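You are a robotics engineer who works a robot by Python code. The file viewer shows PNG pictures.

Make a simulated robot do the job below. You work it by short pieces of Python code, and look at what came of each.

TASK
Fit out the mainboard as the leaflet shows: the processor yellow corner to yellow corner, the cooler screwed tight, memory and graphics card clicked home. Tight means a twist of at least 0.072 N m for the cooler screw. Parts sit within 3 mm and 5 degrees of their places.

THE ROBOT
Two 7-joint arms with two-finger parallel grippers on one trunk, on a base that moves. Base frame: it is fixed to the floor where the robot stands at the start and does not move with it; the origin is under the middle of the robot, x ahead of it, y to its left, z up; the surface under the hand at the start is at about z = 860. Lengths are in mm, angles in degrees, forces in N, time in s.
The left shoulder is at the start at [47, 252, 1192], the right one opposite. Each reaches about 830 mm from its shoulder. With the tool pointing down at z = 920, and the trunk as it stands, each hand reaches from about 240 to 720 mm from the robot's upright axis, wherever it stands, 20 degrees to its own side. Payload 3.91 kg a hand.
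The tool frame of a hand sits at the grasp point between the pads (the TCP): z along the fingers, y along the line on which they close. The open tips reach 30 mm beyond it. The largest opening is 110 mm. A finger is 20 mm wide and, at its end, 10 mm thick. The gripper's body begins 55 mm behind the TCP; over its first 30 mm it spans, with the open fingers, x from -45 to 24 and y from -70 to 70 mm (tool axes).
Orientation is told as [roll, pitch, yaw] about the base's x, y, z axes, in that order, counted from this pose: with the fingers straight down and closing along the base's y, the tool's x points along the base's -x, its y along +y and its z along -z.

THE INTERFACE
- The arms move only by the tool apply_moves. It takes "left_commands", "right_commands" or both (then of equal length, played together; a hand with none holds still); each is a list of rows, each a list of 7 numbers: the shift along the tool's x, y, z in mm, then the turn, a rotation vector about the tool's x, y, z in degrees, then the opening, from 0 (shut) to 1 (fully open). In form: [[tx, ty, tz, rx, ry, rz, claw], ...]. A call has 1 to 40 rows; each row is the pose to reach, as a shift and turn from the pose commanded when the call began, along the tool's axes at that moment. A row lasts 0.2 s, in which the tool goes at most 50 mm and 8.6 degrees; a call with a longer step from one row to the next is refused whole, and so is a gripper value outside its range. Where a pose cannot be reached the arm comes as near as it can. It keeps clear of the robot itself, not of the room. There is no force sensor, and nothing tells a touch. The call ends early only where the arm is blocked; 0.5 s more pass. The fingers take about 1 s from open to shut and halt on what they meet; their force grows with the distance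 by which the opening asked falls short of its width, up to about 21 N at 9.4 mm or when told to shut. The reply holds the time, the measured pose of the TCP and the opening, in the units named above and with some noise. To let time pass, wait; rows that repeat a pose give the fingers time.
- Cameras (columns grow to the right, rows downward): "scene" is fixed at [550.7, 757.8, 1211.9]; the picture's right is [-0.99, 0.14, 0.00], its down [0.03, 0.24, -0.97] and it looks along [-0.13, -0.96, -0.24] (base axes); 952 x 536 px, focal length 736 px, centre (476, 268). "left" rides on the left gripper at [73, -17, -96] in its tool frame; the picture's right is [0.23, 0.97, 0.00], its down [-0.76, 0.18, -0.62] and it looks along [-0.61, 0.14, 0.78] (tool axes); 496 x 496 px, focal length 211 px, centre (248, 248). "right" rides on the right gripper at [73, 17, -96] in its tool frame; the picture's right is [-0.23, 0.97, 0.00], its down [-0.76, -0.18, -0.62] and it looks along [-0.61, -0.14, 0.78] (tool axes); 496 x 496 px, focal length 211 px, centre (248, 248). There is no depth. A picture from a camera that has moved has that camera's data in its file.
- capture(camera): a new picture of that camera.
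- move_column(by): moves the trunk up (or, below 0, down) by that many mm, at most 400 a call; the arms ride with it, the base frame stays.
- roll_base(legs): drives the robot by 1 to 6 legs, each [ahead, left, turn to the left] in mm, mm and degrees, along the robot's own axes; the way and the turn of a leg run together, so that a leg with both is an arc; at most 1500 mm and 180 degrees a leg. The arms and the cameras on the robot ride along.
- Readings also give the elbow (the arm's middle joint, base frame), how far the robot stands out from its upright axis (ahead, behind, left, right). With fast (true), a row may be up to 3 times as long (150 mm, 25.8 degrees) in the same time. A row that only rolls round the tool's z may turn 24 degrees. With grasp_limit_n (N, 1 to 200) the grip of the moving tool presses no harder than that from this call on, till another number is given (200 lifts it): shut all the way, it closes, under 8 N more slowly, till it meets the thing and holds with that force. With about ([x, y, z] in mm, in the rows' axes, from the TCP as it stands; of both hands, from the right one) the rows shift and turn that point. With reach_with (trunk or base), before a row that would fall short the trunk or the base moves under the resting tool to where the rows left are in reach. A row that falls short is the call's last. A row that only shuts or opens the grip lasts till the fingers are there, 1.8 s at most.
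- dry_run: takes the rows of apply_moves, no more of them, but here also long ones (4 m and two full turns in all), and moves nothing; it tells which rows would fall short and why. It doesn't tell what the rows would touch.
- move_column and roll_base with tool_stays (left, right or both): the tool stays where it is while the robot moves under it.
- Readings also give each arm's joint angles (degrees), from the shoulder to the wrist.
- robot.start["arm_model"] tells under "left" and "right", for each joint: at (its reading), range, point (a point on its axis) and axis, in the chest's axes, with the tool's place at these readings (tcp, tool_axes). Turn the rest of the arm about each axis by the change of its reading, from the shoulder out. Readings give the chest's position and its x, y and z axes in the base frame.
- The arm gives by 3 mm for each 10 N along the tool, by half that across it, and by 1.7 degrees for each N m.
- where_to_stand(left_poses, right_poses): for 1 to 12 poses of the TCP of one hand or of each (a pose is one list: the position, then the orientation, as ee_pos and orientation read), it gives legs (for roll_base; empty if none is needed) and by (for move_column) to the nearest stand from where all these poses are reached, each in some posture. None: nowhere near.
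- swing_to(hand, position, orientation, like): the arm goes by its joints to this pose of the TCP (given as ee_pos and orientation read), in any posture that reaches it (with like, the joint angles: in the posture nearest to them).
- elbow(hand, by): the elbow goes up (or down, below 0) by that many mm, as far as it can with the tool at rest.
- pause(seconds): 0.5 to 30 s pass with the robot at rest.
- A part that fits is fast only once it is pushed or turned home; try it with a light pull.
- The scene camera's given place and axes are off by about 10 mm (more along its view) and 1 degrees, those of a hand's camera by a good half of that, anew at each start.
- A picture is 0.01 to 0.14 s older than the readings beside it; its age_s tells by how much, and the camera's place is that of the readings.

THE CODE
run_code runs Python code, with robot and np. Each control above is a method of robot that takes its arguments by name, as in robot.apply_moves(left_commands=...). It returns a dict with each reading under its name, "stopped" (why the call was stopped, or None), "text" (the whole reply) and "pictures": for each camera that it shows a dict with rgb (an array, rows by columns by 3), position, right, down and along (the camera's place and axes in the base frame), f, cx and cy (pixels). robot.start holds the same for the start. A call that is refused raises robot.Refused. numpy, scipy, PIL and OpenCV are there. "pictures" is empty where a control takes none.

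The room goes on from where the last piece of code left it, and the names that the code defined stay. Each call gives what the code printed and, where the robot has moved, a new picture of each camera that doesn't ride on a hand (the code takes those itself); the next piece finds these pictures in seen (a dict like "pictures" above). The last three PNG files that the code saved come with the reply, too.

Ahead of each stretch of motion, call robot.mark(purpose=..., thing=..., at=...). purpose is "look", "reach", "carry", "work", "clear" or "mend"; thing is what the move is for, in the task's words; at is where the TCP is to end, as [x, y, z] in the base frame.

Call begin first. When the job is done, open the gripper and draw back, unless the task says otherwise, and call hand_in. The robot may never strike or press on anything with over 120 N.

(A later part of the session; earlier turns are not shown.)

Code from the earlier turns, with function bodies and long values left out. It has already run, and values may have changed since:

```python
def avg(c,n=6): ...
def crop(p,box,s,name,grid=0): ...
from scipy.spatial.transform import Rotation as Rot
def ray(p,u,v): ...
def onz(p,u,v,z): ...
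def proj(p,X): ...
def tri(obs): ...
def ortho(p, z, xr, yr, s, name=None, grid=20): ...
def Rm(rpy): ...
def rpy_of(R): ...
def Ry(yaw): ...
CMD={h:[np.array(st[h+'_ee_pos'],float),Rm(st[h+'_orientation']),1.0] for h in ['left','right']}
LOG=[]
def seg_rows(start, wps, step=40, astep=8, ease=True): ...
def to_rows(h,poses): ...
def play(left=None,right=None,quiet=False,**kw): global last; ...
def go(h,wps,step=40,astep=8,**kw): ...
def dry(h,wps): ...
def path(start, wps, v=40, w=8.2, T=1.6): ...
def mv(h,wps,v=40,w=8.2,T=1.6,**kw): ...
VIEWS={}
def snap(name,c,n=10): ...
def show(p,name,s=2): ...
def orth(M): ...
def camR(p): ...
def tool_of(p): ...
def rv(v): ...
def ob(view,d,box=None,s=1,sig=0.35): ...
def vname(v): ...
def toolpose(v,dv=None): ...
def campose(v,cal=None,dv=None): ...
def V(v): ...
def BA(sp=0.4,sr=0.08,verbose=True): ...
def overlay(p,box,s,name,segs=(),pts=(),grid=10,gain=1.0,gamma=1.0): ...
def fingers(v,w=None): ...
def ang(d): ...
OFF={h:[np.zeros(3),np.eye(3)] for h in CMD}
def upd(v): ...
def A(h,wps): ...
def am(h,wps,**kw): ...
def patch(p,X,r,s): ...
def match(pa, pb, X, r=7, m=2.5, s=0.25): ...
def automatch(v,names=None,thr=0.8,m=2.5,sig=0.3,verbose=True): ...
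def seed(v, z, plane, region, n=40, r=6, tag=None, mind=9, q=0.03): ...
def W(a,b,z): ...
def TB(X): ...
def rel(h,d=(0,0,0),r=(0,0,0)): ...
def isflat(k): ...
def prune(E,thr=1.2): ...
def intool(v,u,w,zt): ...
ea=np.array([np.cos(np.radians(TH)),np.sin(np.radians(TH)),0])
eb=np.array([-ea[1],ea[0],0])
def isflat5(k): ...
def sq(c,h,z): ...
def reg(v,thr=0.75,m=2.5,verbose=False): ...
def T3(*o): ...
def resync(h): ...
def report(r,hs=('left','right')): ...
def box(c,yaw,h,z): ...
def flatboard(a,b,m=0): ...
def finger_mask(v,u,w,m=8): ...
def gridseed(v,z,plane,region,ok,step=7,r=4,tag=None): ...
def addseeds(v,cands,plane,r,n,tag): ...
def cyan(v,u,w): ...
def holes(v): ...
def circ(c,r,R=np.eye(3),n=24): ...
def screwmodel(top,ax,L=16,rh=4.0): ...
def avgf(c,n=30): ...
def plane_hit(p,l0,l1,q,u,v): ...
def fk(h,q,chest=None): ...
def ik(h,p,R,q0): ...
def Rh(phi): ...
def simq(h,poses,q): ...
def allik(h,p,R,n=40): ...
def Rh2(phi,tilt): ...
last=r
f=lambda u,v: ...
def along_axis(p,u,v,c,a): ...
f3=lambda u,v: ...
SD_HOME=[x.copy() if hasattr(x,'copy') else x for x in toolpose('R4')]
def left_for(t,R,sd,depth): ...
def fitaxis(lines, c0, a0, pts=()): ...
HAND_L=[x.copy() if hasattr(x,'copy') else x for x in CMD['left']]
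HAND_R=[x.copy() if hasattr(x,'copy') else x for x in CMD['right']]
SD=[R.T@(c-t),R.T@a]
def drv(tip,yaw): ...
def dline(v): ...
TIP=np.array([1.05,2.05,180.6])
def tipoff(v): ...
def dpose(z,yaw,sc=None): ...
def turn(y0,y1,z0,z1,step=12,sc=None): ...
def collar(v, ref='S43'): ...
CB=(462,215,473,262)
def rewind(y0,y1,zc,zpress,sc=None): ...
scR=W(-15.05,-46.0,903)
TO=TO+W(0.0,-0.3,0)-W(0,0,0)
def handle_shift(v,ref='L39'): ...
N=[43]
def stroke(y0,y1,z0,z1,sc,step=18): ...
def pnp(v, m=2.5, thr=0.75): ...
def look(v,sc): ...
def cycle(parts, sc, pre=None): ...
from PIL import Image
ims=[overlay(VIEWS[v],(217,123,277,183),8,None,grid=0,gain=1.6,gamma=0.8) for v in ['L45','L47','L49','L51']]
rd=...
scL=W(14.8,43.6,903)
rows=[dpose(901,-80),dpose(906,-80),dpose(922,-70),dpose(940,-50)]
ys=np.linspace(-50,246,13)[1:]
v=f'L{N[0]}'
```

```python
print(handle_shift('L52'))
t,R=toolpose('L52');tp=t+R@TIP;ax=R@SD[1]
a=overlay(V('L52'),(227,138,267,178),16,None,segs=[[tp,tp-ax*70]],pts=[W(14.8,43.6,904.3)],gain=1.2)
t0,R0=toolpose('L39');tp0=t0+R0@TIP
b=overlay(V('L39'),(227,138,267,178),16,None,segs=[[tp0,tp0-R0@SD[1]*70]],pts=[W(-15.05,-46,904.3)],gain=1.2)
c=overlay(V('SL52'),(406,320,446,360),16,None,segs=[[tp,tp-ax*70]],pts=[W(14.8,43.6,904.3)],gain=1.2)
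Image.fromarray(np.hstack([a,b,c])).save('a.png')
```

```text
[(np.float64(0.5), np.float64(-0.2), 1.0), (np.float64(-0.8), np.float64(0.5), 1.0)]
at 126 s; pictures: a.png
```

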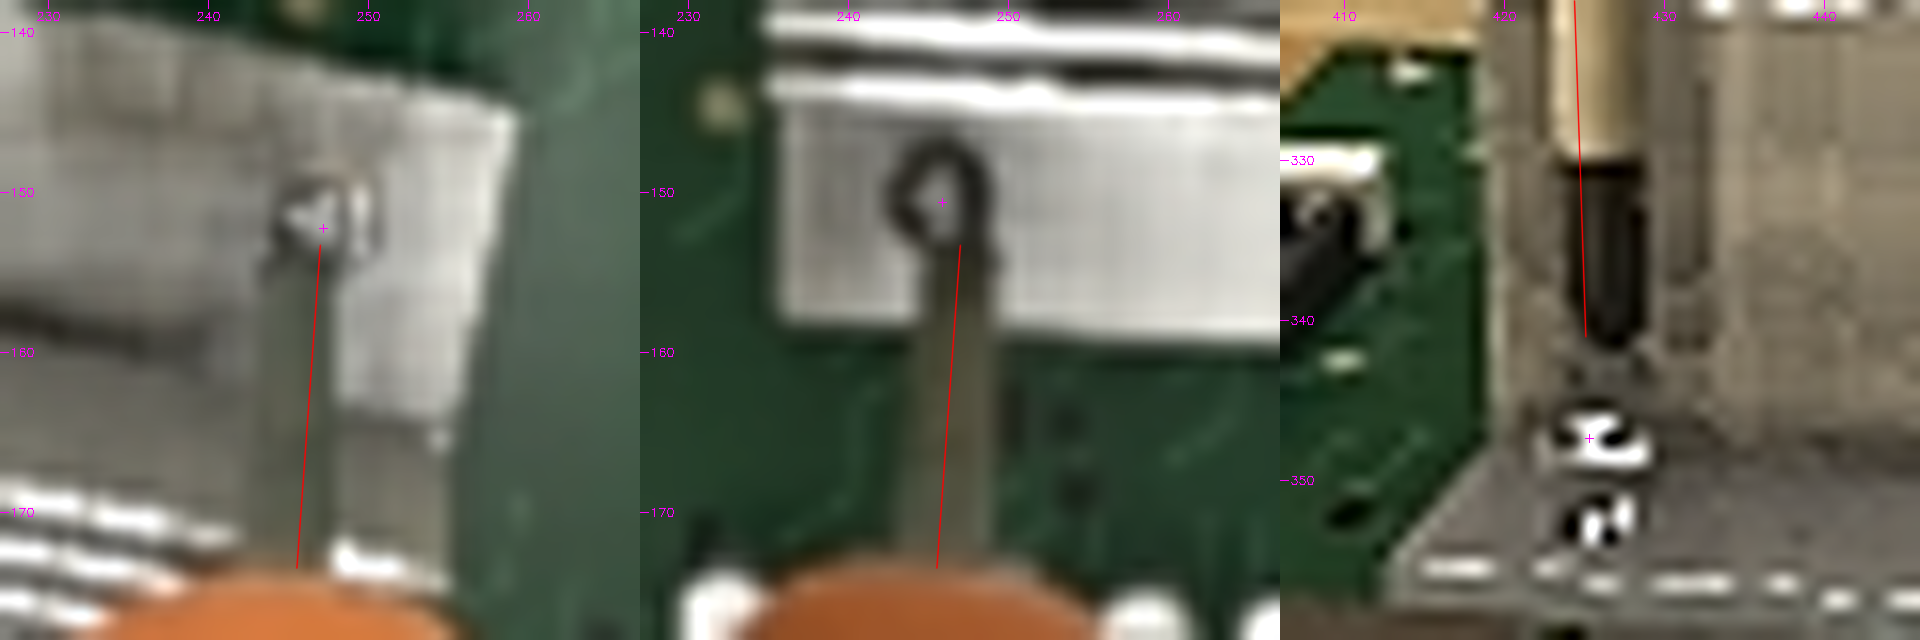

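```python
Aa=[];bb=[]
for k in range(42,51):
    t,R=toolpose(f'L{k}');tp=t+R@TIP
    Aa+= [np.r_[R[0,:2],-1,0],np.r_[R[1,:2],0,-1]]; bb+=[-tp[0],-tp[1]]
x=np.linalg.lstsq(np.array(Aa),np.array(bb),rcond=None)[0];print('delta',x[:2],'screw',TB([x[2],x[3],900]),np.std(np.array(Aa)@x-bb))
t,R=toolpose('L51');print('delta L51',R.T@(np.array([x[2],x[3],(t+R@TIP)[2]])-(t+R@TIP)))
def shaftx(v,rows=(157,171)):
    im=VIEWS[v]['rgb'].astype(float);out=[]
    for y in range(*rows):
        g=im[y,236:256].sum(1); out.append(g)
    return np.array(out)
np.set_printoptions(linewidth=200)
for v in ['L52']:
    print(shaftx(v,(155,163)).round(0).astype(int))
# collar outline
def collarfit(v):
    q=VIEWS[v]['rgb'].astype(np.float32);o=(q[...,0]-q[...,1])/(q.sum(2)+20)
    col=o[166:180,241:249].mean(1); thr=(col[:3].mean()+col[-3:].mean())/2
    i=np.argmax(col>thr); ye=166+i-1+(thr-col[i-1])/(col[i]-col[i-1])+.5
    row=o[179:183,222:266].mean(0); thr=0.5*np.median(row[14:30])
    idx=np.where(row>thr)[0];i,j=idx[0],idx[-1]
    xl=i-1+(thr-row[i-1])/(row[i]-row[i-1]);xr=j+(row[j]-thr)/(row[j]-row[j+1])
    return round(ye,2),round(222.5+(xl+xr)/2,2),round(xr-xl,2)
for k in range(39,53):
    try: print(k,collarfit(f'L{k}'))
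    except Exception as e: print(k,e)
```

```text
delta [ 0.26 -0.44] screw [-15.27 -46.38 900.  ] 0.1356449388791701
delta L51 [-1.   -1.18  0.  ]
[[297 295 292 278 286 296 306 216 211 201 183 185 318 415 440 449 467 493 527 543]
 [281 282 274 262 265 273 292 243 221 201 187 223 382 411 413 405 440 473 502 516]
 [250 252 242 227 223 235 255 232 216 200 182 218 379 392 394 398 440 478 504 510]
 [193 198 188 184 219 237 248 226 216 205 191 221 375 390 395 404 445 469 487 481]
 [163 169 169 176 225 242 257 223 213 205 191 221 384 409 389 403 440 458 477 476]
 [178 181 179 199 242 253 265 224 217 209 193 221 393 421 380 398 445 458 477 475]
 [234 226 204 200 232 243 250 222 218 213 194 220 384 397 353 374 418 436 463 436]
 [242 234 228 221 220 221 230 218 221 214 198 218 366 379 351 368 408 427 450 405]]
39 (np.float64(173.43), np.float64(244.19), np.float64(27.63))
40 (np.float64(173.34), np.float64(244.22), np.float64(27.19))
41 (np.float64(173.42), np.float64(245.09), np.float64(30.02))
42 (np.float64(173.59), np.float64(243.99), np.float64(27.99))
43 (np.float64(173.38), np.float64(242.64), np.float64(29.72))
44 (np.float64(173.45), np.float64(244.0), np.float64(28.08))
45 (np.float64(173.49), np.float64(244.04), np.float64(27.96))
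46 (np.float64(173.43), np.float64(244.41), np.float64(26.91))
47 (np.float64(173.41), np.float64(243.94), np.float64(27.91))
48 (np.float64(173.44), np.float64(244.46), np.float64(27.07))
49 (np.float64(173.57), np.float64(243.96), np.float64(27.84))
50 (np.float64(173.47), np.float64(244.48), np.float64(26.79))
51 (np.float64(174.11), np.float64(243.73), np.float64(27.65))
52 (np.float64(174.22), np.float64(243.69), np.float64(27.38))
at 126 s; pictures: none, as the robot has not moved
```

```python
TIP_old=TIP.copy();SD_old=[np.array(SD[0]).copy(),np.array(SD[1]).copy()]
TIP=TIP+np.array([-1.0,-1.35,0]); ax=np.array(SD[1])+np.array([-1.1,-1.7,0])/200; ax/=np.linalg.norm(ax); SD=[TIP-205*ax,ax]
print(SD,SD_old)
scL=W(14.8,43.75,903); TO=TO-0.29*np.r_[ea[:2],0]+0.5*np.r_[eb[:2],0]
rows=[dpose(z,246,scL) for z in (909.5,907,904.5,902,899.6)]
robot.mark(purpose='work',thing='second cooler screw',at=rows[-1][0].tolist())
r=play(left=rows);N[0]+=1;v=f'L{N[0]}';tp=look(v,scL);snap('S'+v,'scene',12)
t,R=toolpose(v);ax=R@SD[1]
a=overlay(V(v),(227,138,267,178),16,None,segs=[[tp,tp-ax*70]],pts=[W(14.8,43.75,904.3)],gain=1.2)
c=overlay(V('S'+v),(406,320,446,360),16,None,segs=[[tp,tp-ax*70]],pts=[W(14.8,43.75,904.3)],gain=1.2)
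Image.fromarray(np.hstack([a,c])).save('a.png')
```

```text
[array([  0.37,   0.48, -24.4 ]), array([-0.,  0.,  1.])] [array([  0.24,   0.08, -25.  ]), array([0.  , 0.01, 1.  ])]
left meas [500.3, -74.8, 1084.0] [0.2, 0.3, -114.2] w 29.0 | meas-cmd [-0.02 -1.51  3.61] | q [136.7, 18.5, -108.6, 96.2, -66.5, 78.7, 152.1]
t 127.7 stopped: None
  ! left joints allow a turn about the tool's z of: [330.0, -40.0]
L53 (40, 0.09520042187344302) TIP [ 14.59  43.68 903.52] preload mm 3.92 rot off [ 0.14 -0.26 -0.19]
at 128 s; pictures: scene, a.png
```

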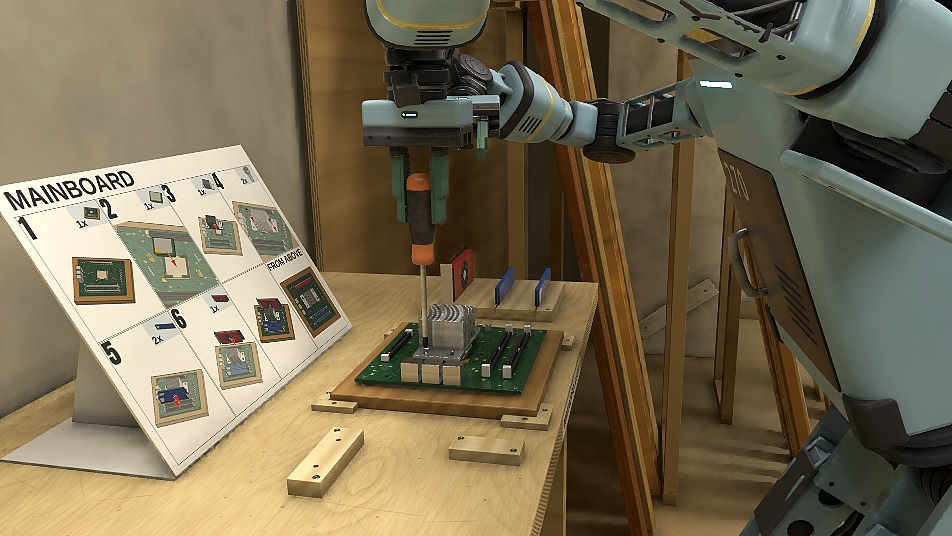

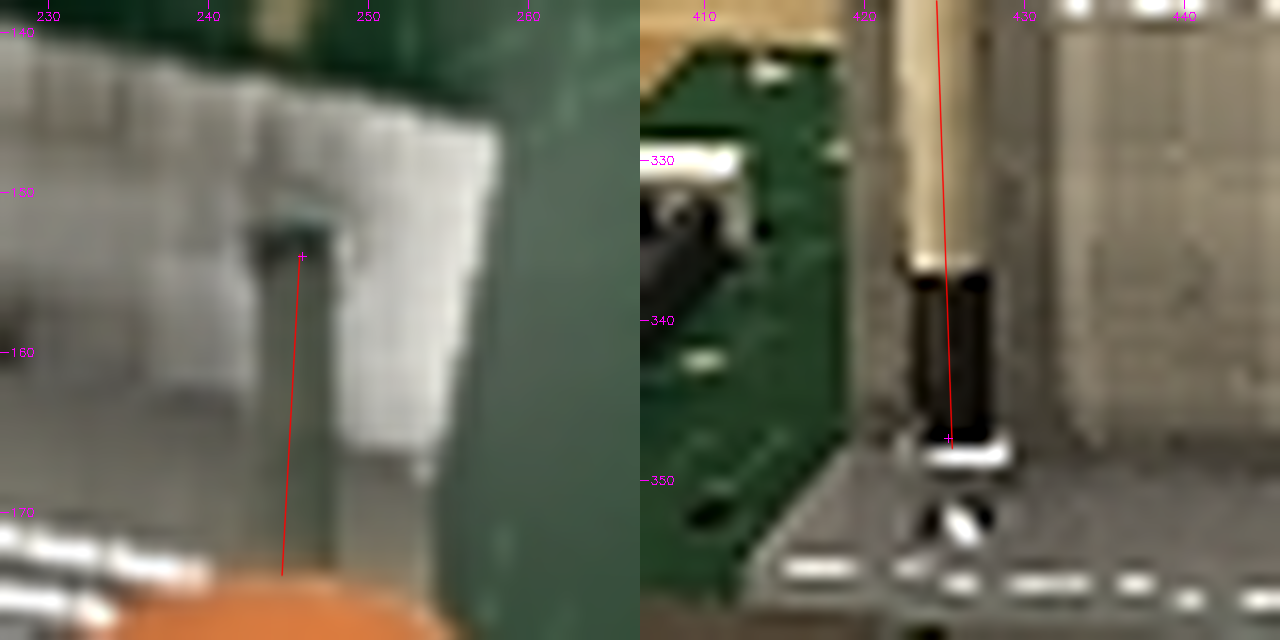

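```python
def cyc(parts,sc,pre=None,step=18):
    for i,(y0,y1,z0,z1) in enumerate(parts):
        r=play(left=(pre if (pre and i==0) else [])+turn(y0,y1,z0,z1,step,sc),fast=True,quiet=True);N[0]+=1;v=f'L{N[0]}'
        tp=look(v,sc);snap('S'+v,'scene',12)
        c=CMD['left'];lag2=np.degrees(Rot.from_matrix(Rm(r['left_orientation'])@c[1].T).as_rotvec())
        print('   yaw',y1,'lag read',lag2,'collar',np.array(collarfit(v)),'w',r['left_gripper_width'],'q7',r['left_joint angles'][6],'t',r['t'])
        if r['stopped'] or r['left_gripper_width']>29.8: print('STOP');break
    return tp,v
tp,v=cyc([(246,-72,899.8,899.4)],scL)
ims=[overlay(V('S'+w),(410,330,442,362),14,None,gain=1.2,grid=0) for w in ['L52','L53',v]]
ims.append(overlay(V(v),(230,140,262,172),14,None,gain=1.2,grid=0))
Image.fromarray(np.hstack(ims)).save('a.png')
```

```text
L54 (45, 0.0849153953961661) TIP [ 15.39  43.31 902.07] preload mm 2.67 rot off [ 0.07 -0.31 -0.09]
   yaw -72 lag read [ 0.09 -0.25 -0.1 ] collar [173.89 243.59  27.12] w 28.9 q7 -161.1 t 131.9
at 132 s; pictures: scene, a.png
```

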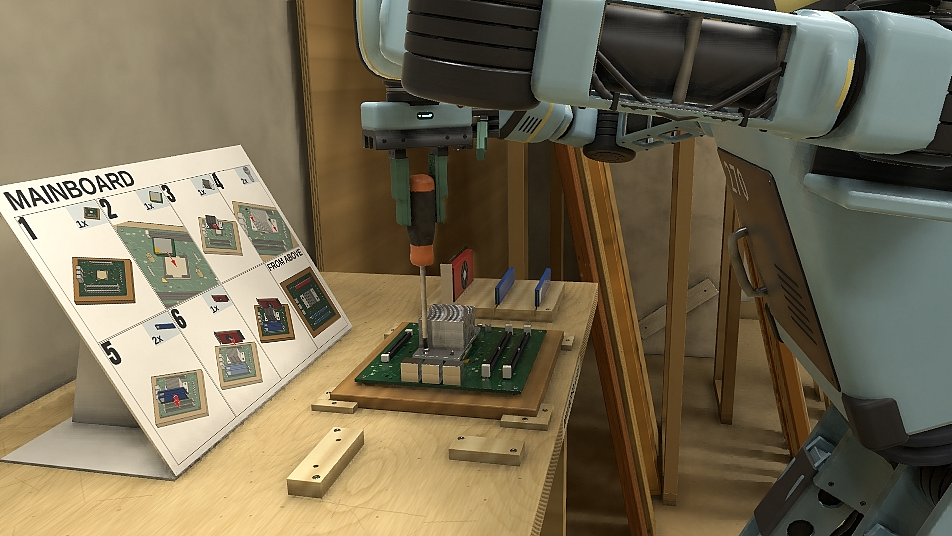

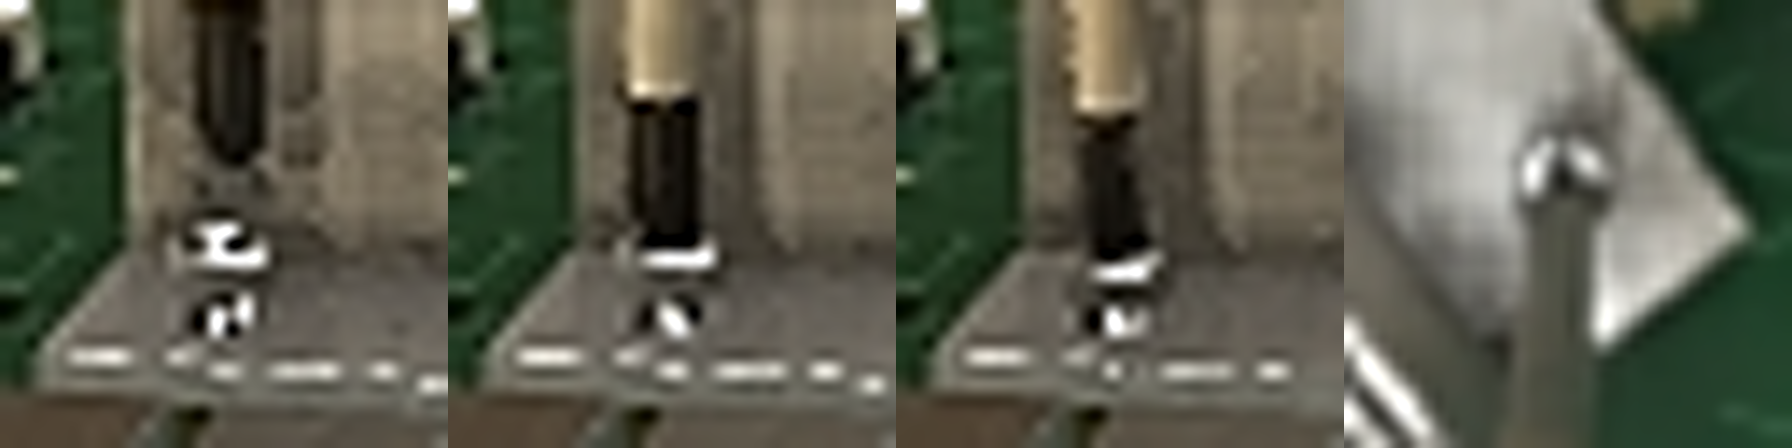

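```python
zc=tp[2]
for k in range(3):
    z=zc-3.2
    tp,v=cyc([(201,-72,z,z-0.6)],scL,rewind(-72,201,zc,z,scL))
    d=zc-tp[2]; print('   sank',round(d,2)); zc=tp[2]
    if not 0.35<d<0.9 or last['stopped']: break
ims=[overlay(V('S'+w),(410,330,442,362),14,None,gain=1.2,grid=0) for w in ['L54',v]]
ims.append(overlay(V(v),(230,140,262,172),14,None,gain=1.2,grid=0))
Image.fromarray(np.hstack(ims)).save('a.png')
```

```text
L55 (51, 0.10075039957142451) TIP [ 15.36  43.33 901.52] preload mm 3.25 rot off [ 0.01 -0.42  0.2 ]
   yaw -72 lag read [-0.16 -0.43  0.2 ] collar [173.83 243.64  27.18] w 28.9 q7 -160.7 t 139.2
   sank 0.55
L56 (44, 0.08149905002044022) TIP [ 15.34  43.58 900.76] preload mm 3.04 rot off [ 0.19 -0.58 -0.07]
   yaw -72 lag read [ 0.21 -0.63 -0.1 ] collar [173.87 243.5   27.08] w 28.9 q7 -160.9 t 146.7
   sank 0.76
L57 (49, 0.08576954402131776) TIP [ 15.16  44.   897.72] preload mm 0.76 rot off [ 0.27 -0.31 -0.22]
   yaw -72 lag read [ 0.12 -0.34 -0.2 ] collar [175.25 243.26  25.78] w 29.3 q7 -161.2 t 153.8
   sank 3.04
at 154 s; pictures: scene, a.png
```

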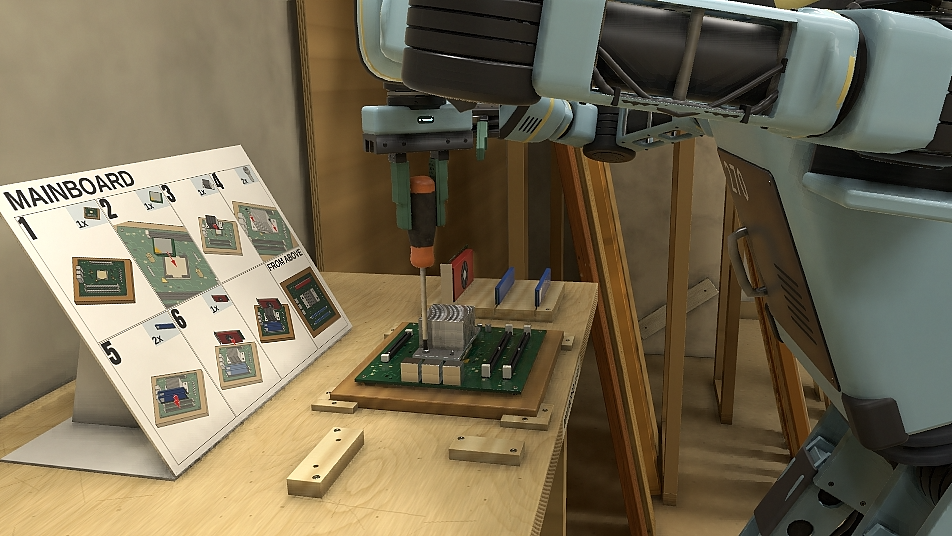

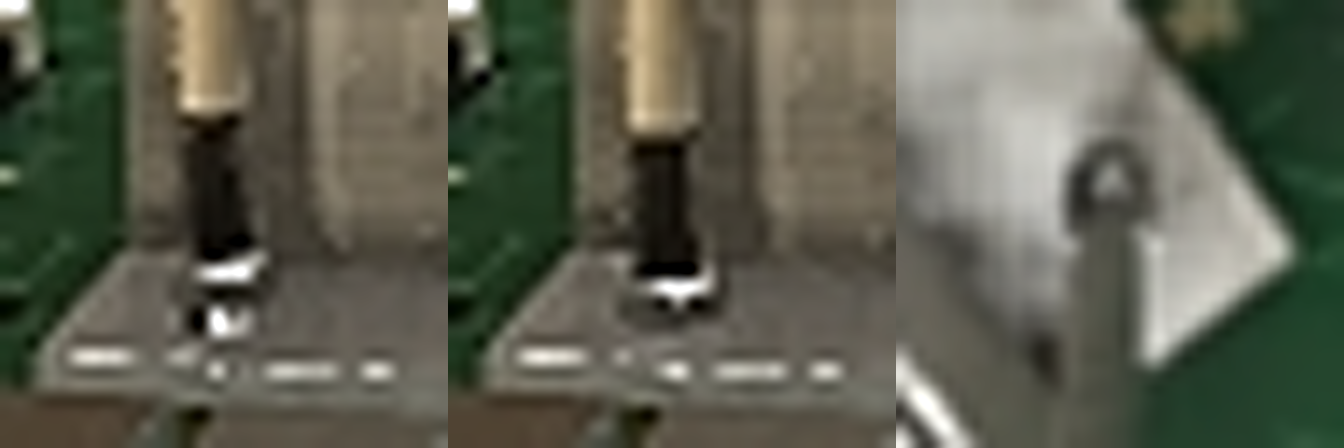

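```python
ims=[overlay(V('S'+w),(410,330,442,362),12,None,gain=1.2,grid=0) for w in ['L53','L54','L55','L56','L57']]
Image.fromarray(np.hstack(ims)).save('a.png')
ims=[overlay(V(w),(195,140,295,300),5,None,gain=1.5,gamma=0.7,grid=0) for w in ['L55','L56','L57']]
Image.fromarray(np.hstack(ims)).save('b.png')
ims=[overlay(V('S'+w),(385,160,465,290),6,None,gain=1.3,gamma=0.7,grid=10) for w in ['L55','L56','L57']]
Image.fromarray(np.hstack(ims)).save('c.png')
```

```text
at 154 s; pictures: a.png, b.png, c.png
```

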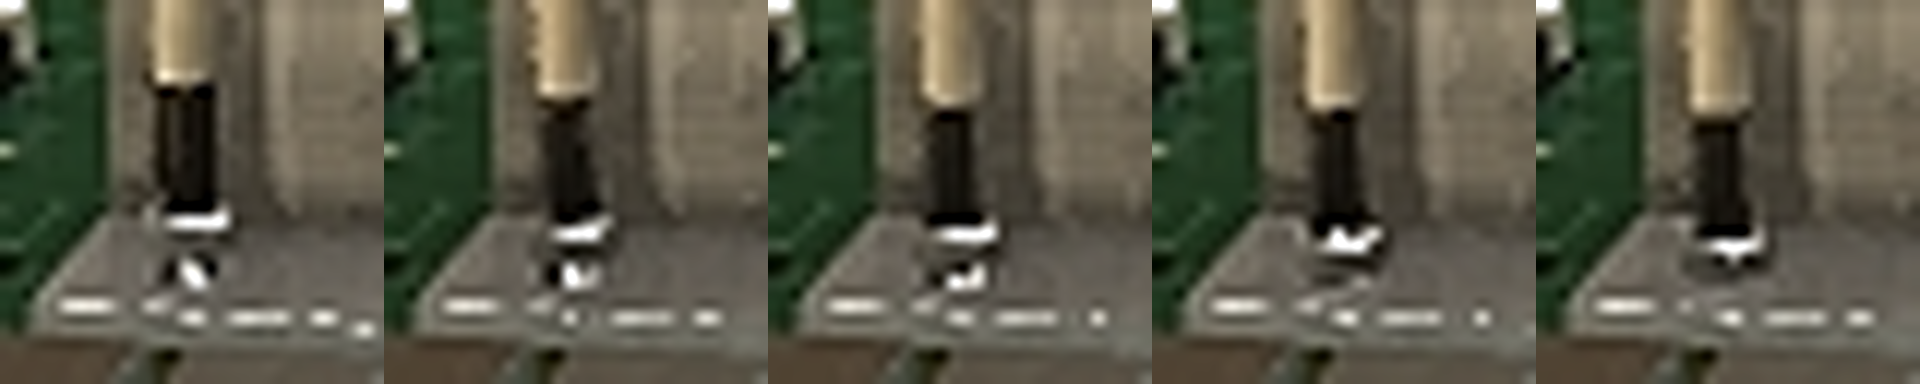

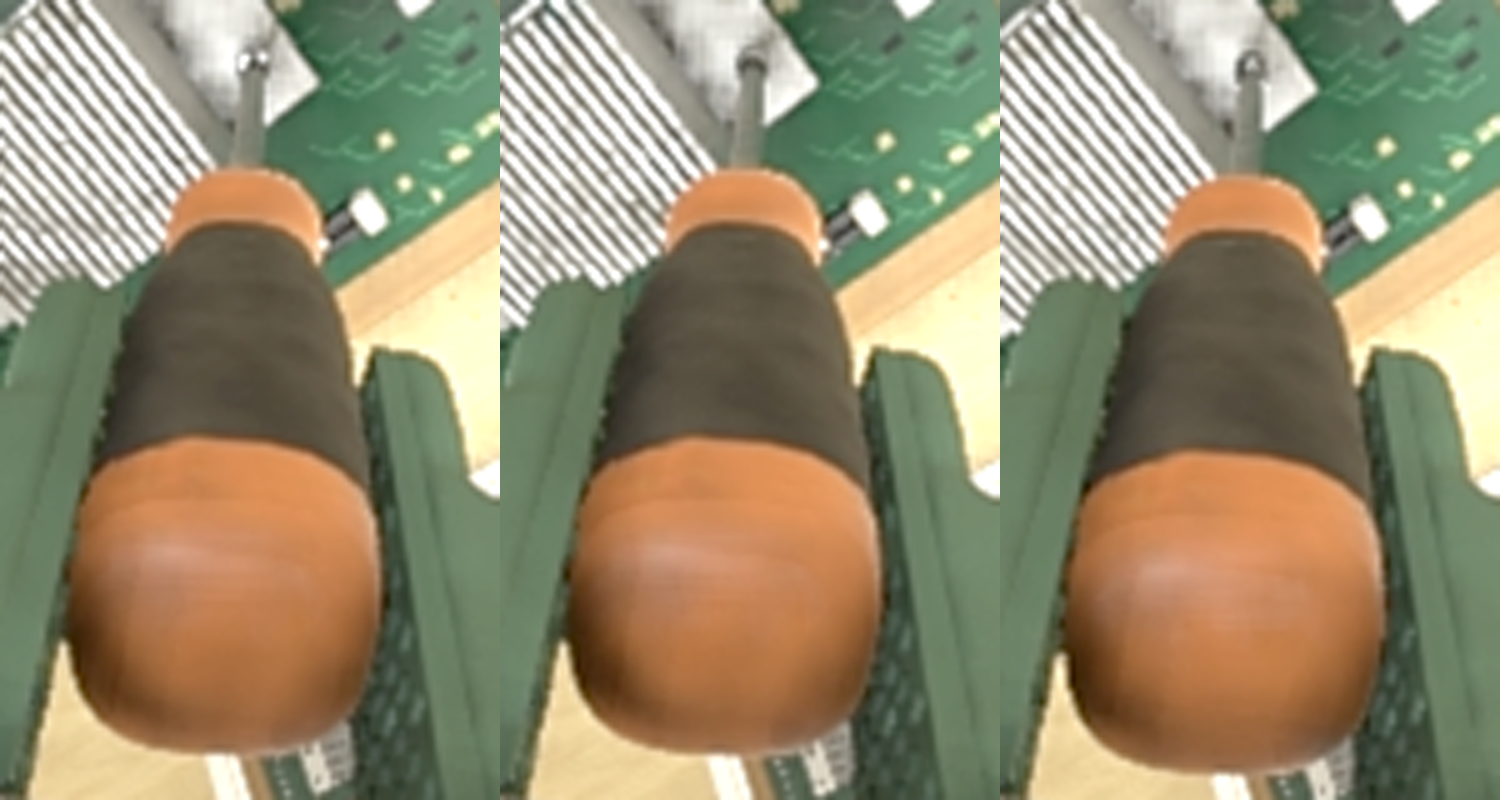

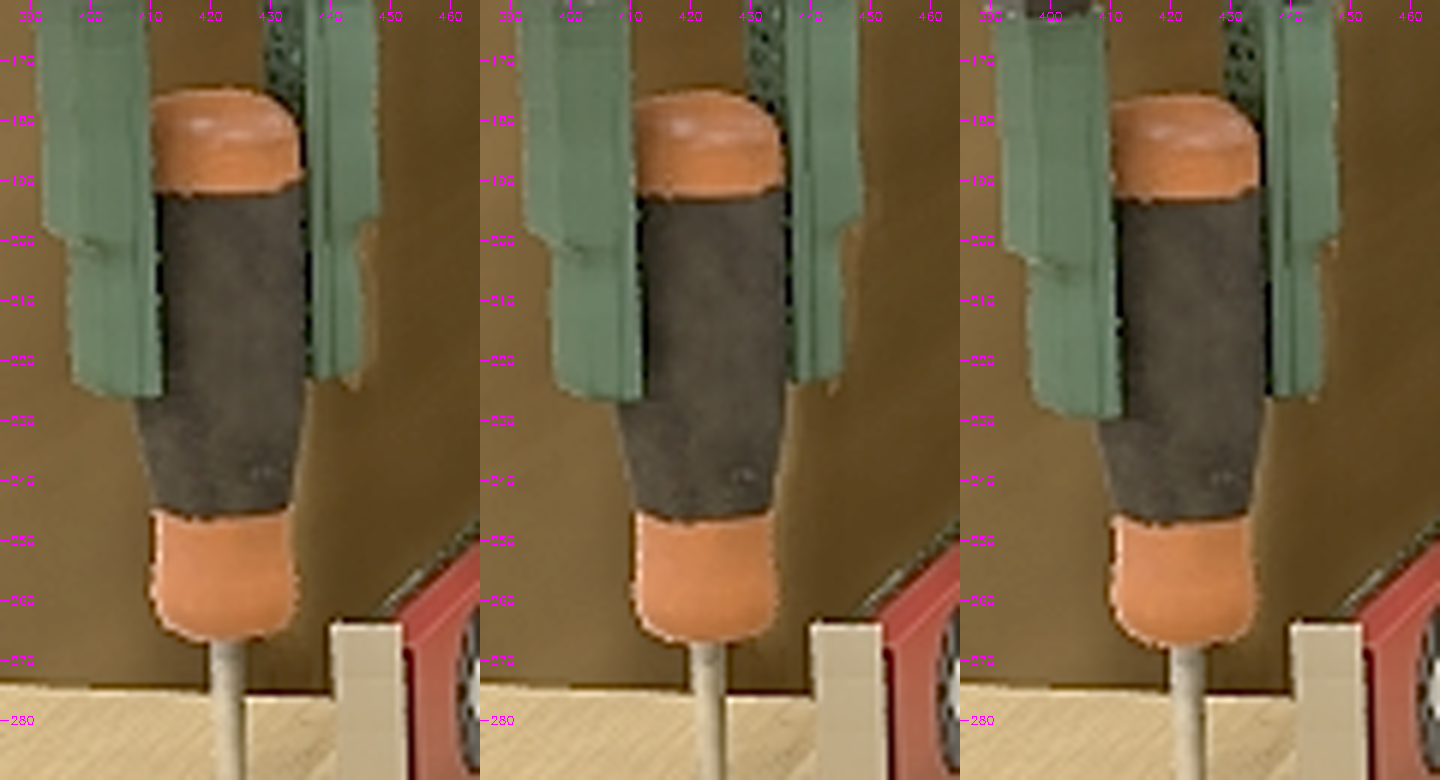

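```python
CB_R=CB; CB=(414,234,430,280)
vs=['SL53','SL54','SL55','SL56','SL57']
d=[collar(w,'SL54') for w in vs]
P0=W(14.8,43.75,990);s=(proj(V('SL57'),P0-[0,0,1])-proj(V('SL57'),P0))[1]
print(s,np.round(np.array(d)/s,2))
CB=(414,168,426,200)
d=[collar(w,'SL54') for w in vs];P0=W(14.8,43.75,1075);s2=(proj(V('SL57'),P0-[0,0,1])-proj(V('SL57'),P0))[1]
print(s2,np.round(np.array(d)/s2,2))
CB=(414,234,430,280)
print(handle_shift('L56','L55'),handle_shift('L57','L55'))
for t_,c_,r_ in LOG[-5:]: print(t_,r_['chest position'],r_['left_ee_pos'],c_['left'][0],r_['left_elbow'])
```

```text
0.8462795684645243 [-0.95 -0.    0.52  1.11  1.65]
0.8908855310442902 [-1.41 -0.    0.47  0.97  1.57]
[(np.float64(0.0), np.float64(0.2), 1.0), (np.float64(-0.2), np.float64(0.2), 1.0)] [(np.float64(0.2), np.float64(2.7), 1.0), (np.float64(-0.3), np.float64(1.5), 1.0)]
127.7 [61.3, -11.6, 1197.8] [500.3, -74.8, 1084.0] [ 500.32  -73.29 1080.39] [453.1, 227.3, 1324.1]
131.9 [61.3, -13.7, 1197.9] [501.4, -75.6, 1082.1] [ 500.54  -73.67 1080.19] [477.3, 230.2, 1241.7]
139.2 [61.3, -13.7, 1197.5] [499.5, -74.9, 1083.1] [ 500.54  -73.67 1079.06] [472.5, 232.7, 1242.2]
146.7 [60.9, -11.3, 1199.4] [499.4, -73.0, 1082.4] [ 500.54  -73.67 1078.5 ] [475.1, 229.1, 1240.5]
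153.8 [61.9, -12.3, 1197.3] [500.4, -75.3, 1078.5] [ 500.54  -73.67 1077.75] [476.5, 231.6, 1241.7]
at 154 s; pictures: none, as the robot has not moved
```

```python
TIP=TIP+np.array([0,-0.15,-2.55]); SD=[TIP-205*SD[1],SD[1]]
zc=900.27;z=zc-3.0
tp,v=cyc([(201,64,z,z-0.3)],scL,rewind(-72,201,zc,z,scL))
print('scene drop',collar('S'+v,'SL54')/s)
```

```text
L58 (49, 0.10078714199727301) TIP [ 14.38  43.96 900.02] preload mm 3.05 rot off [ 0.07 -0.21 -0.05]
   yaw 64 lag read [ 0.33 -0.21 -0.  ] collar [175.54 244.6   26.82] w 29.3 q7 -26.5 t 159.7
scene drop 2.64687945150797
at 160 s; pictures: scene
```

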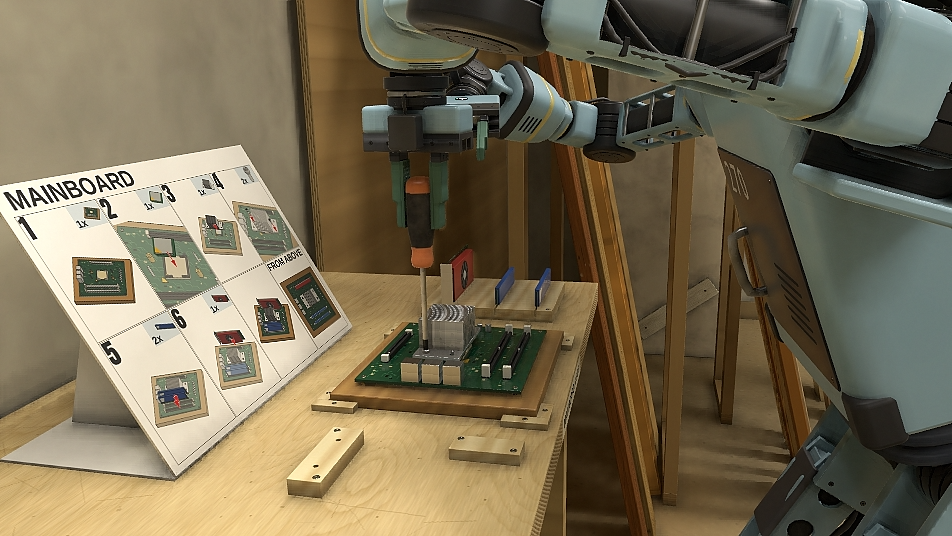

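```python
tp,v=cyc([(64,-72,z-0.3,z-0.6)],scL)
print('scene drop',collar('S'+v,'SL54')/s)
```

```text
L59 (41, 0.07238381991871279) TIP [ 15.12  43.83 899.54] preload mm 2.87 rot off [ 0.39 -0.62  0.11]
   yaw -72 lag read [ 0.31 -0.59  0.2 ] collar [175.12 243.21  26.07] w 29.3 q7 -160.7 t 161.8
scene drop 2.2214881110870137
at 162 s; pictures: scene
```

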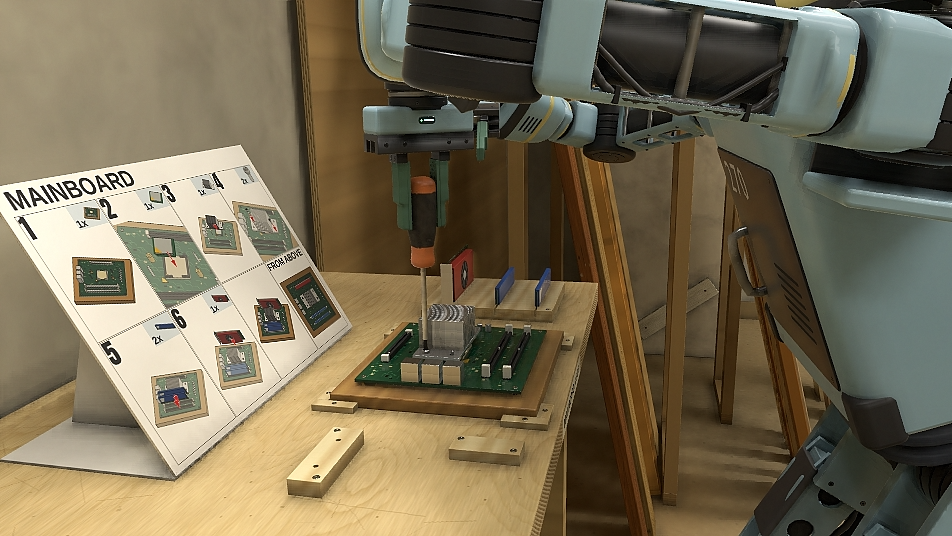

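```python
zc=899.6;z=zc-3.1
tp,v=cyc([(201,110,z,z-0.2)],scL,rewind(-72,201,zc,z,scL))
print('scene drop',collar('S'+v,'SL54')/s)
ims=[overlay(V('S'+w),(410,330,442,362),12,None,gain=1.2,grid=0) for w in ['L57','L58','L59',v]]
Image.fromarray(np.hstack(ims)).save('a.png')
```

```text
L60 (27, 0.11248769731552954) TIP [ 14.57  43.48 899.46] preload mm 3.16 rot off [ 0.09 -0.17  0.1 ]
   yaw 110 lag read [ 0.04 -0.13  0.1 ] collar [175.26 242.75  25.26] w 29.3 q7 18.4 t 167.1
scene drop 2.741410860490405
at 167 s; pictures: scene, a.png
```

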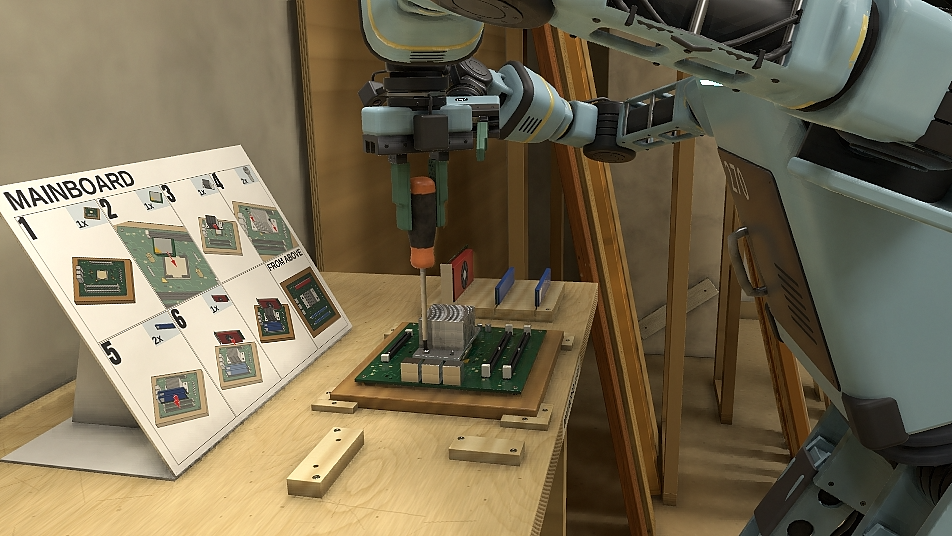

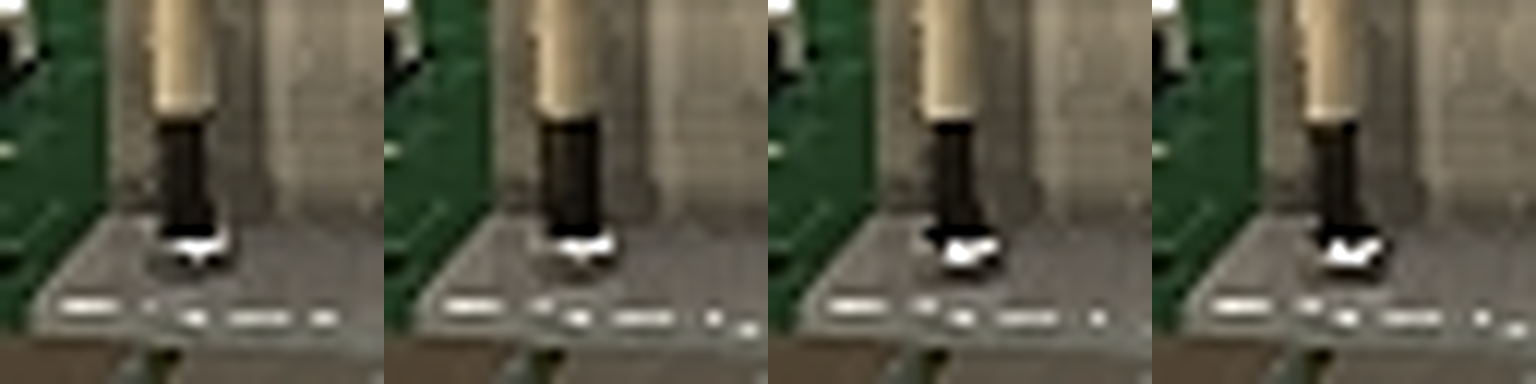

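```python
tp,v=cyc([(110,64,z-0.2,z-0.3)],scL,step=12)
print('scene drop',collar('S'+v,'SL54')/s, 'vs L58',collar('S'+v,'SL58')/s)
```

```text
L61 (44, 0.11382770741300874) TIP [ 14.52  43.73 899.42] preload mm 3.22 rot off [ 0.17 -0.02 -0.07]
   yaw 64 lag read [ 0.2  -0.03 -0.1 ] collar [175.54 244.54  26.49] w 29.3 q7 -26.9 t 168.2
scene drop 3.0013722351921 vs L58 0.5199227494031893
at 168 s; pictures: scene
```

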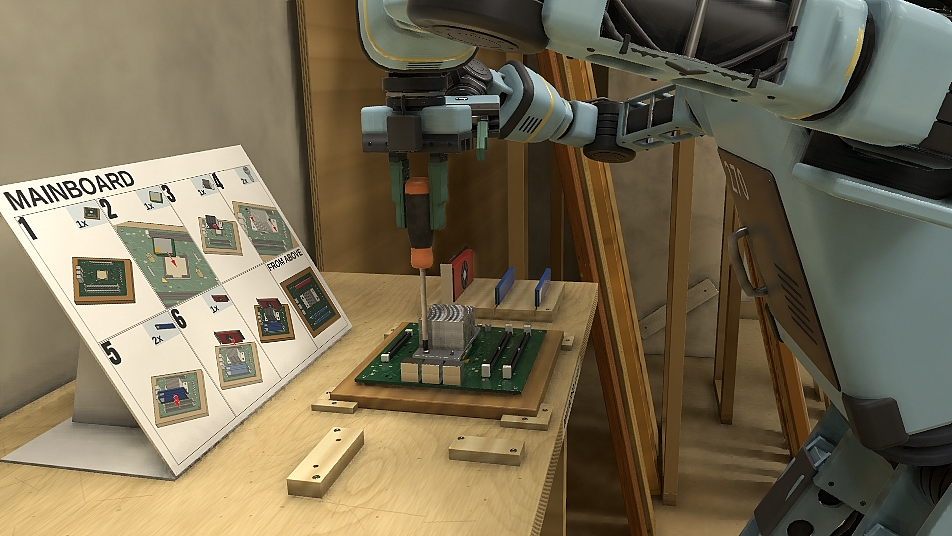

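```python
tp,v=cyc([(64,-4,z-0.3,z-0.45)],scL,step=12)
print('scene drop',collar('S'+v,'SL54')/s, 'vs L58',collar('S'+v,'SL58')/s)
```

```text
L62 (36, 0.12424539658867673) TIP [ 14.45  44.04 899.58] preload mm 3.53 rot off [ 0.13 -0.09  0.09]
   yaw -4 lag read [ 0.06 -0.09  0.1 ] collar [175.43 243.32  25.38] w 29.3 q7 -93.8 t 169.9
scene drop 2.8123094172272305 vs L58 0.2599613747014939
at 170 s; pictures: scene
```

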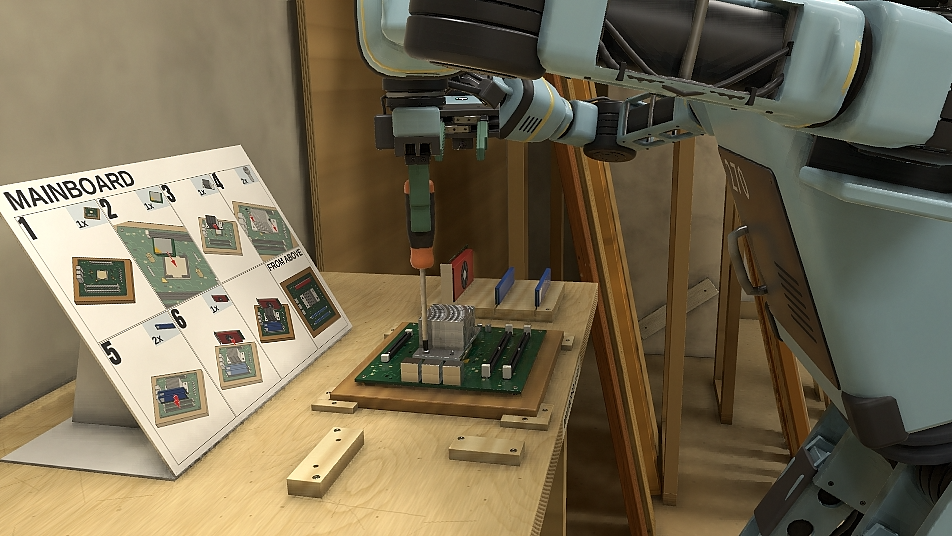

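```python
tp,v=cyc([(-4,-72,z-0.45,z-0.7)],scL,step=12)
print('scene drop',collar('S'+v,'SL54')/s, 'vs L59',collar('S'+v,'SL59')/s)
ims=[overlay(V('S'+w),(410,330,442,362),12,None,gain=1.2,grid=0) for w in ['L59','L60','L61','L62',v]]
ims2=[overlay(V(w),(230,140,262,172),12,None,gain=1.2,grid=0) for w in ['L59','L60','L61','L62',v]]
Image.fromarray(np.vstack([np.hstack(ims),np.hstack(ims2)])).save('a.png')
```

```text
L63 (47, 0.091491551074256) TIP [ 14.86  43.97 899.2 ] preload mm 3.4 rot off [ 0.37 -0.28  0.66]
   yaw -72 lag read [ 0.28 -0.18  0.6 ] collar [175.29 243.39  25.53] w 29.3 q7 -160.7 t 171.5
scene drop 2.6705123037535787 vs L59 0.4490241926663633
at 172 s; pictures: scene, a.png
```

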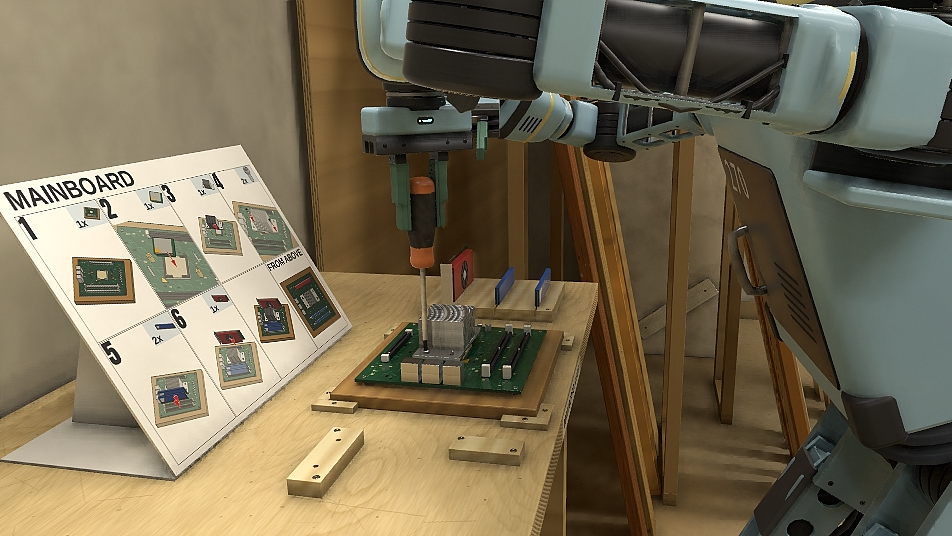

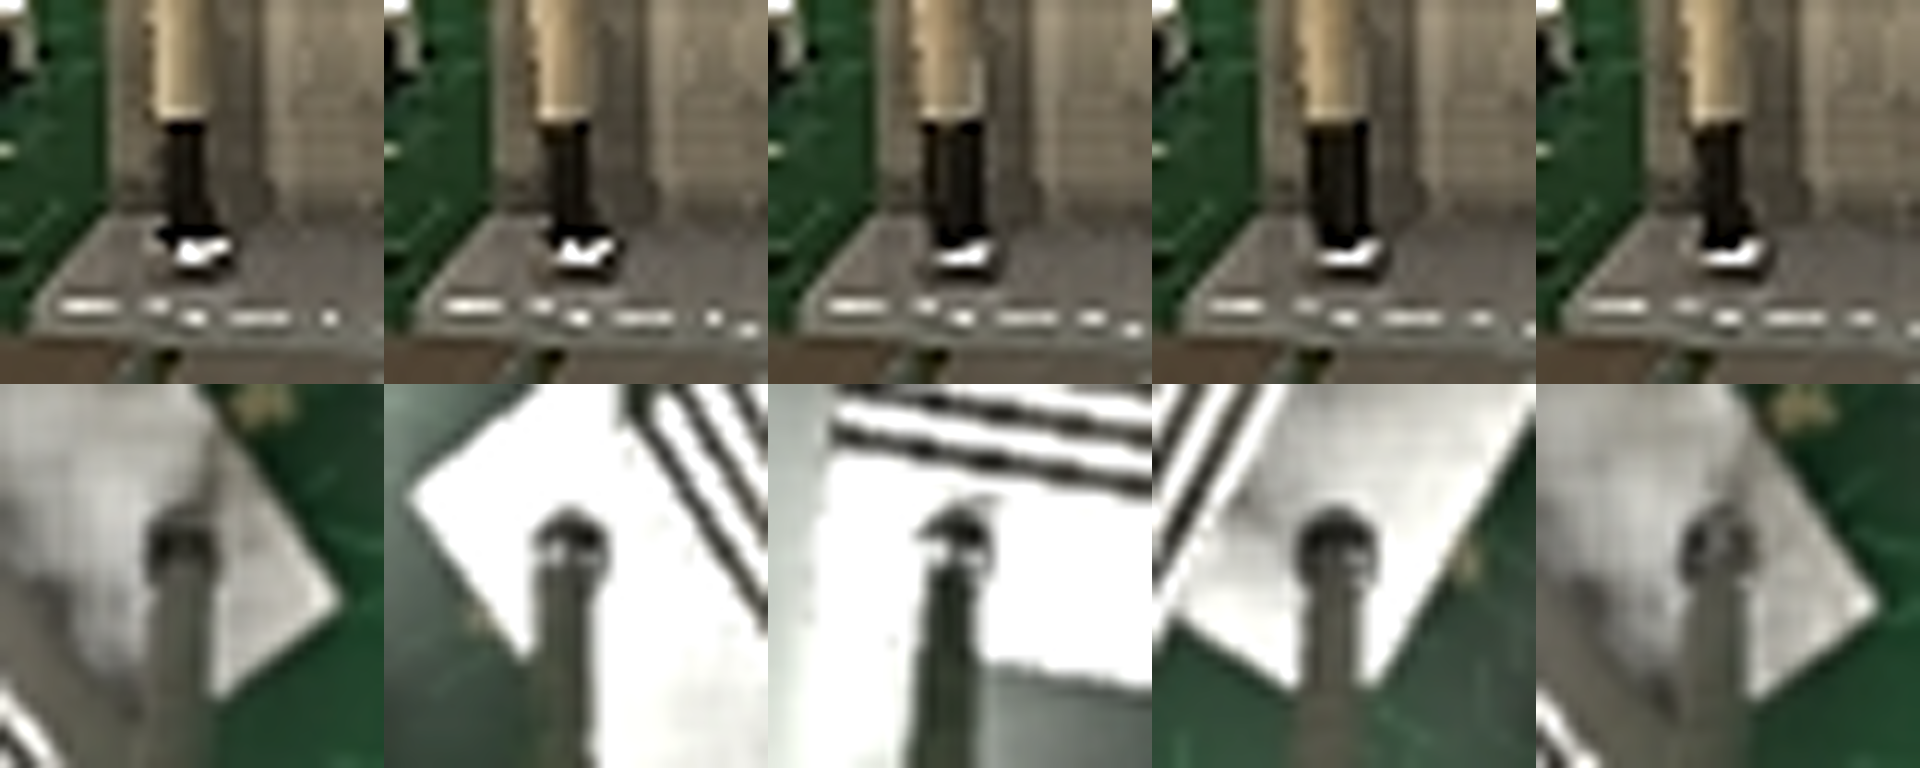

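```python
print(HAND_L[0],rpy_of(HAND_L[1]),HAND_L[2]);print(HAND_R[0],rpy_of(HAND_R[1]),HAND_R[2]);print(SD_HOME[0],rpy_of(SD_HOME[1]))
for t_,c_,r_ in LOG:
    if 60<t_<92: print(t_,'L',c_['left'][0].round(1),rpy_of(c_['left'][1]).round(1),round(c_['left'][2],2),r_['left_gripper_width'],'| R',c_['right'][0].round(1),rpy_of(c_['right'][1]).round(1),round(c_['right'][2],2),r_['right_gripper_width'],r_['right_ee_pos'])
print(CMD['right'],OFF)
```

```text
[ 457.33 -133.33 1111.4 ] [ 21.2   -0.14 169.99] 0.0
[ 450. -175. 1060.] [   0.   65. -100.] 0.0
[ 590.66 -405.43  893.84] [-0.   -0.27 -7.21]
64.7 L [ 502.3   -2.9 1110.3] [  -0.    -0.1 -156.3] 0.47 52.2 | R [ 589.  -401.9  925.6] [ 0.1 -0.4 -6. ] 0.42 46.0 [588.6, -402.5, 925.4]
66.3 L [ 502.3   -2.9 1110.3] [  -0.    -0.1 -156.3] 0.47 52.2 | R [ 590.1 -404.1  893.1] [ 0.1 -0.1 -7. ] 0.0 26.5 [590.4, -405.5, 893.2]
70.6 L [ 463.3 -101.7 1185.6] [ 21.5  -0.1 170. ] 0.49 53.3 | R [ 450. -175. 1060.] [   0.   65. -100.] 0.0 26.5 [450.1, -175.9, 1060.0]
72.1 L [ 457.5 -133.  1111.3] [ 21.2  -0.1 170. ] 0.4 43.1 | R [ 450. -175. 1060.] [   0.   65. -100.] 0.0 26.5 [450.0, -176.0, 1060.2]
73.0 L [ 457.3 -133.3 1111.4] [ 21.2  -0.1 170. ] 0.0 29.3 | R [ 450. -175. 1060.] [   0.   65. -100.] 0.0 26.5 [450.0, -176.0, 1060.0]
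75.1 L [ 457.3 -133.3 1111.4] [ 21.2  -0.1 170. ] 0.0 29.3 | R [ 428.  -300.  1119.2] [   0.   65. -100.] 0.42 46.5 [428.4, -300.2, 1120.2]
77.6 L [ 440.8 -146.4 1093. ] [  -0.4   -0.4 -122. ] 0.0 29.3 | R [ 428.  -300.  1119.2] [   0.   65. -100.] 0.42 46.5 [428.6, -299.7, 1119.9]
78.8 L [ 439.8 -145.7 1080.3] [  -0.5   -0.2 -122. ] 0.0 29.3 | R [ 428.  -300.  1119.2] [   0.   65. -100.] 0.42 46.5 [427.5, -298.8, 1119.7]
82.1 L [ 440.3 -145.2 1080.3] [ -0.5  -0.2 128. ] 0.0 29.3 | R [ 428.  -300.  1119.2] [   0.   65. -100.] 0.42 46.5 [427.5, -298.8, 1119.7]
85.5 L [ 440. -146. 1080.] [ -0.5  -0.2 -82. ] 0.0 29.3 | R [ 428.  -300.  1119.2] [   0.   65. -100.] 0.42 46.5 [427.5, -298.8, 1119.8]
89.2 L [ 440.  -145.1 1080. ] [  -0.5   -0.2 -169. ] 0.0 29.3 | R [ 428.  -300.  1119.2] [   0.   65. -100.] 0.42 46.5 [427.5, -298.8, 1119.7]
[array([ 427.97, -299.96, 1119.17]), array([[ 0.07,  0.98,  0.16],
       [ 0.42, -0.17,  0.89],
       [ 0.91,  0.  , -0.42]]), 0.41818181818181815] {'left': [array([-1.26, -0.87,  3.08]), array([[ 1.  , -0.  , -0.01],
       [ 0.  ,  1.  ,  0.  ],
       [ 0.01, -0.  ,  1.  ]])], 'right': [array([ 0.28,  0.65, -1.17]), array([[ 1.  , -0.  ,  0.01],
       [ 0.  ,  1.  ,  0.  ],
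       [-0.01, -0.  ,  1.  ]])]}
at 172 s; pictures: none, as the robot has not moved
```

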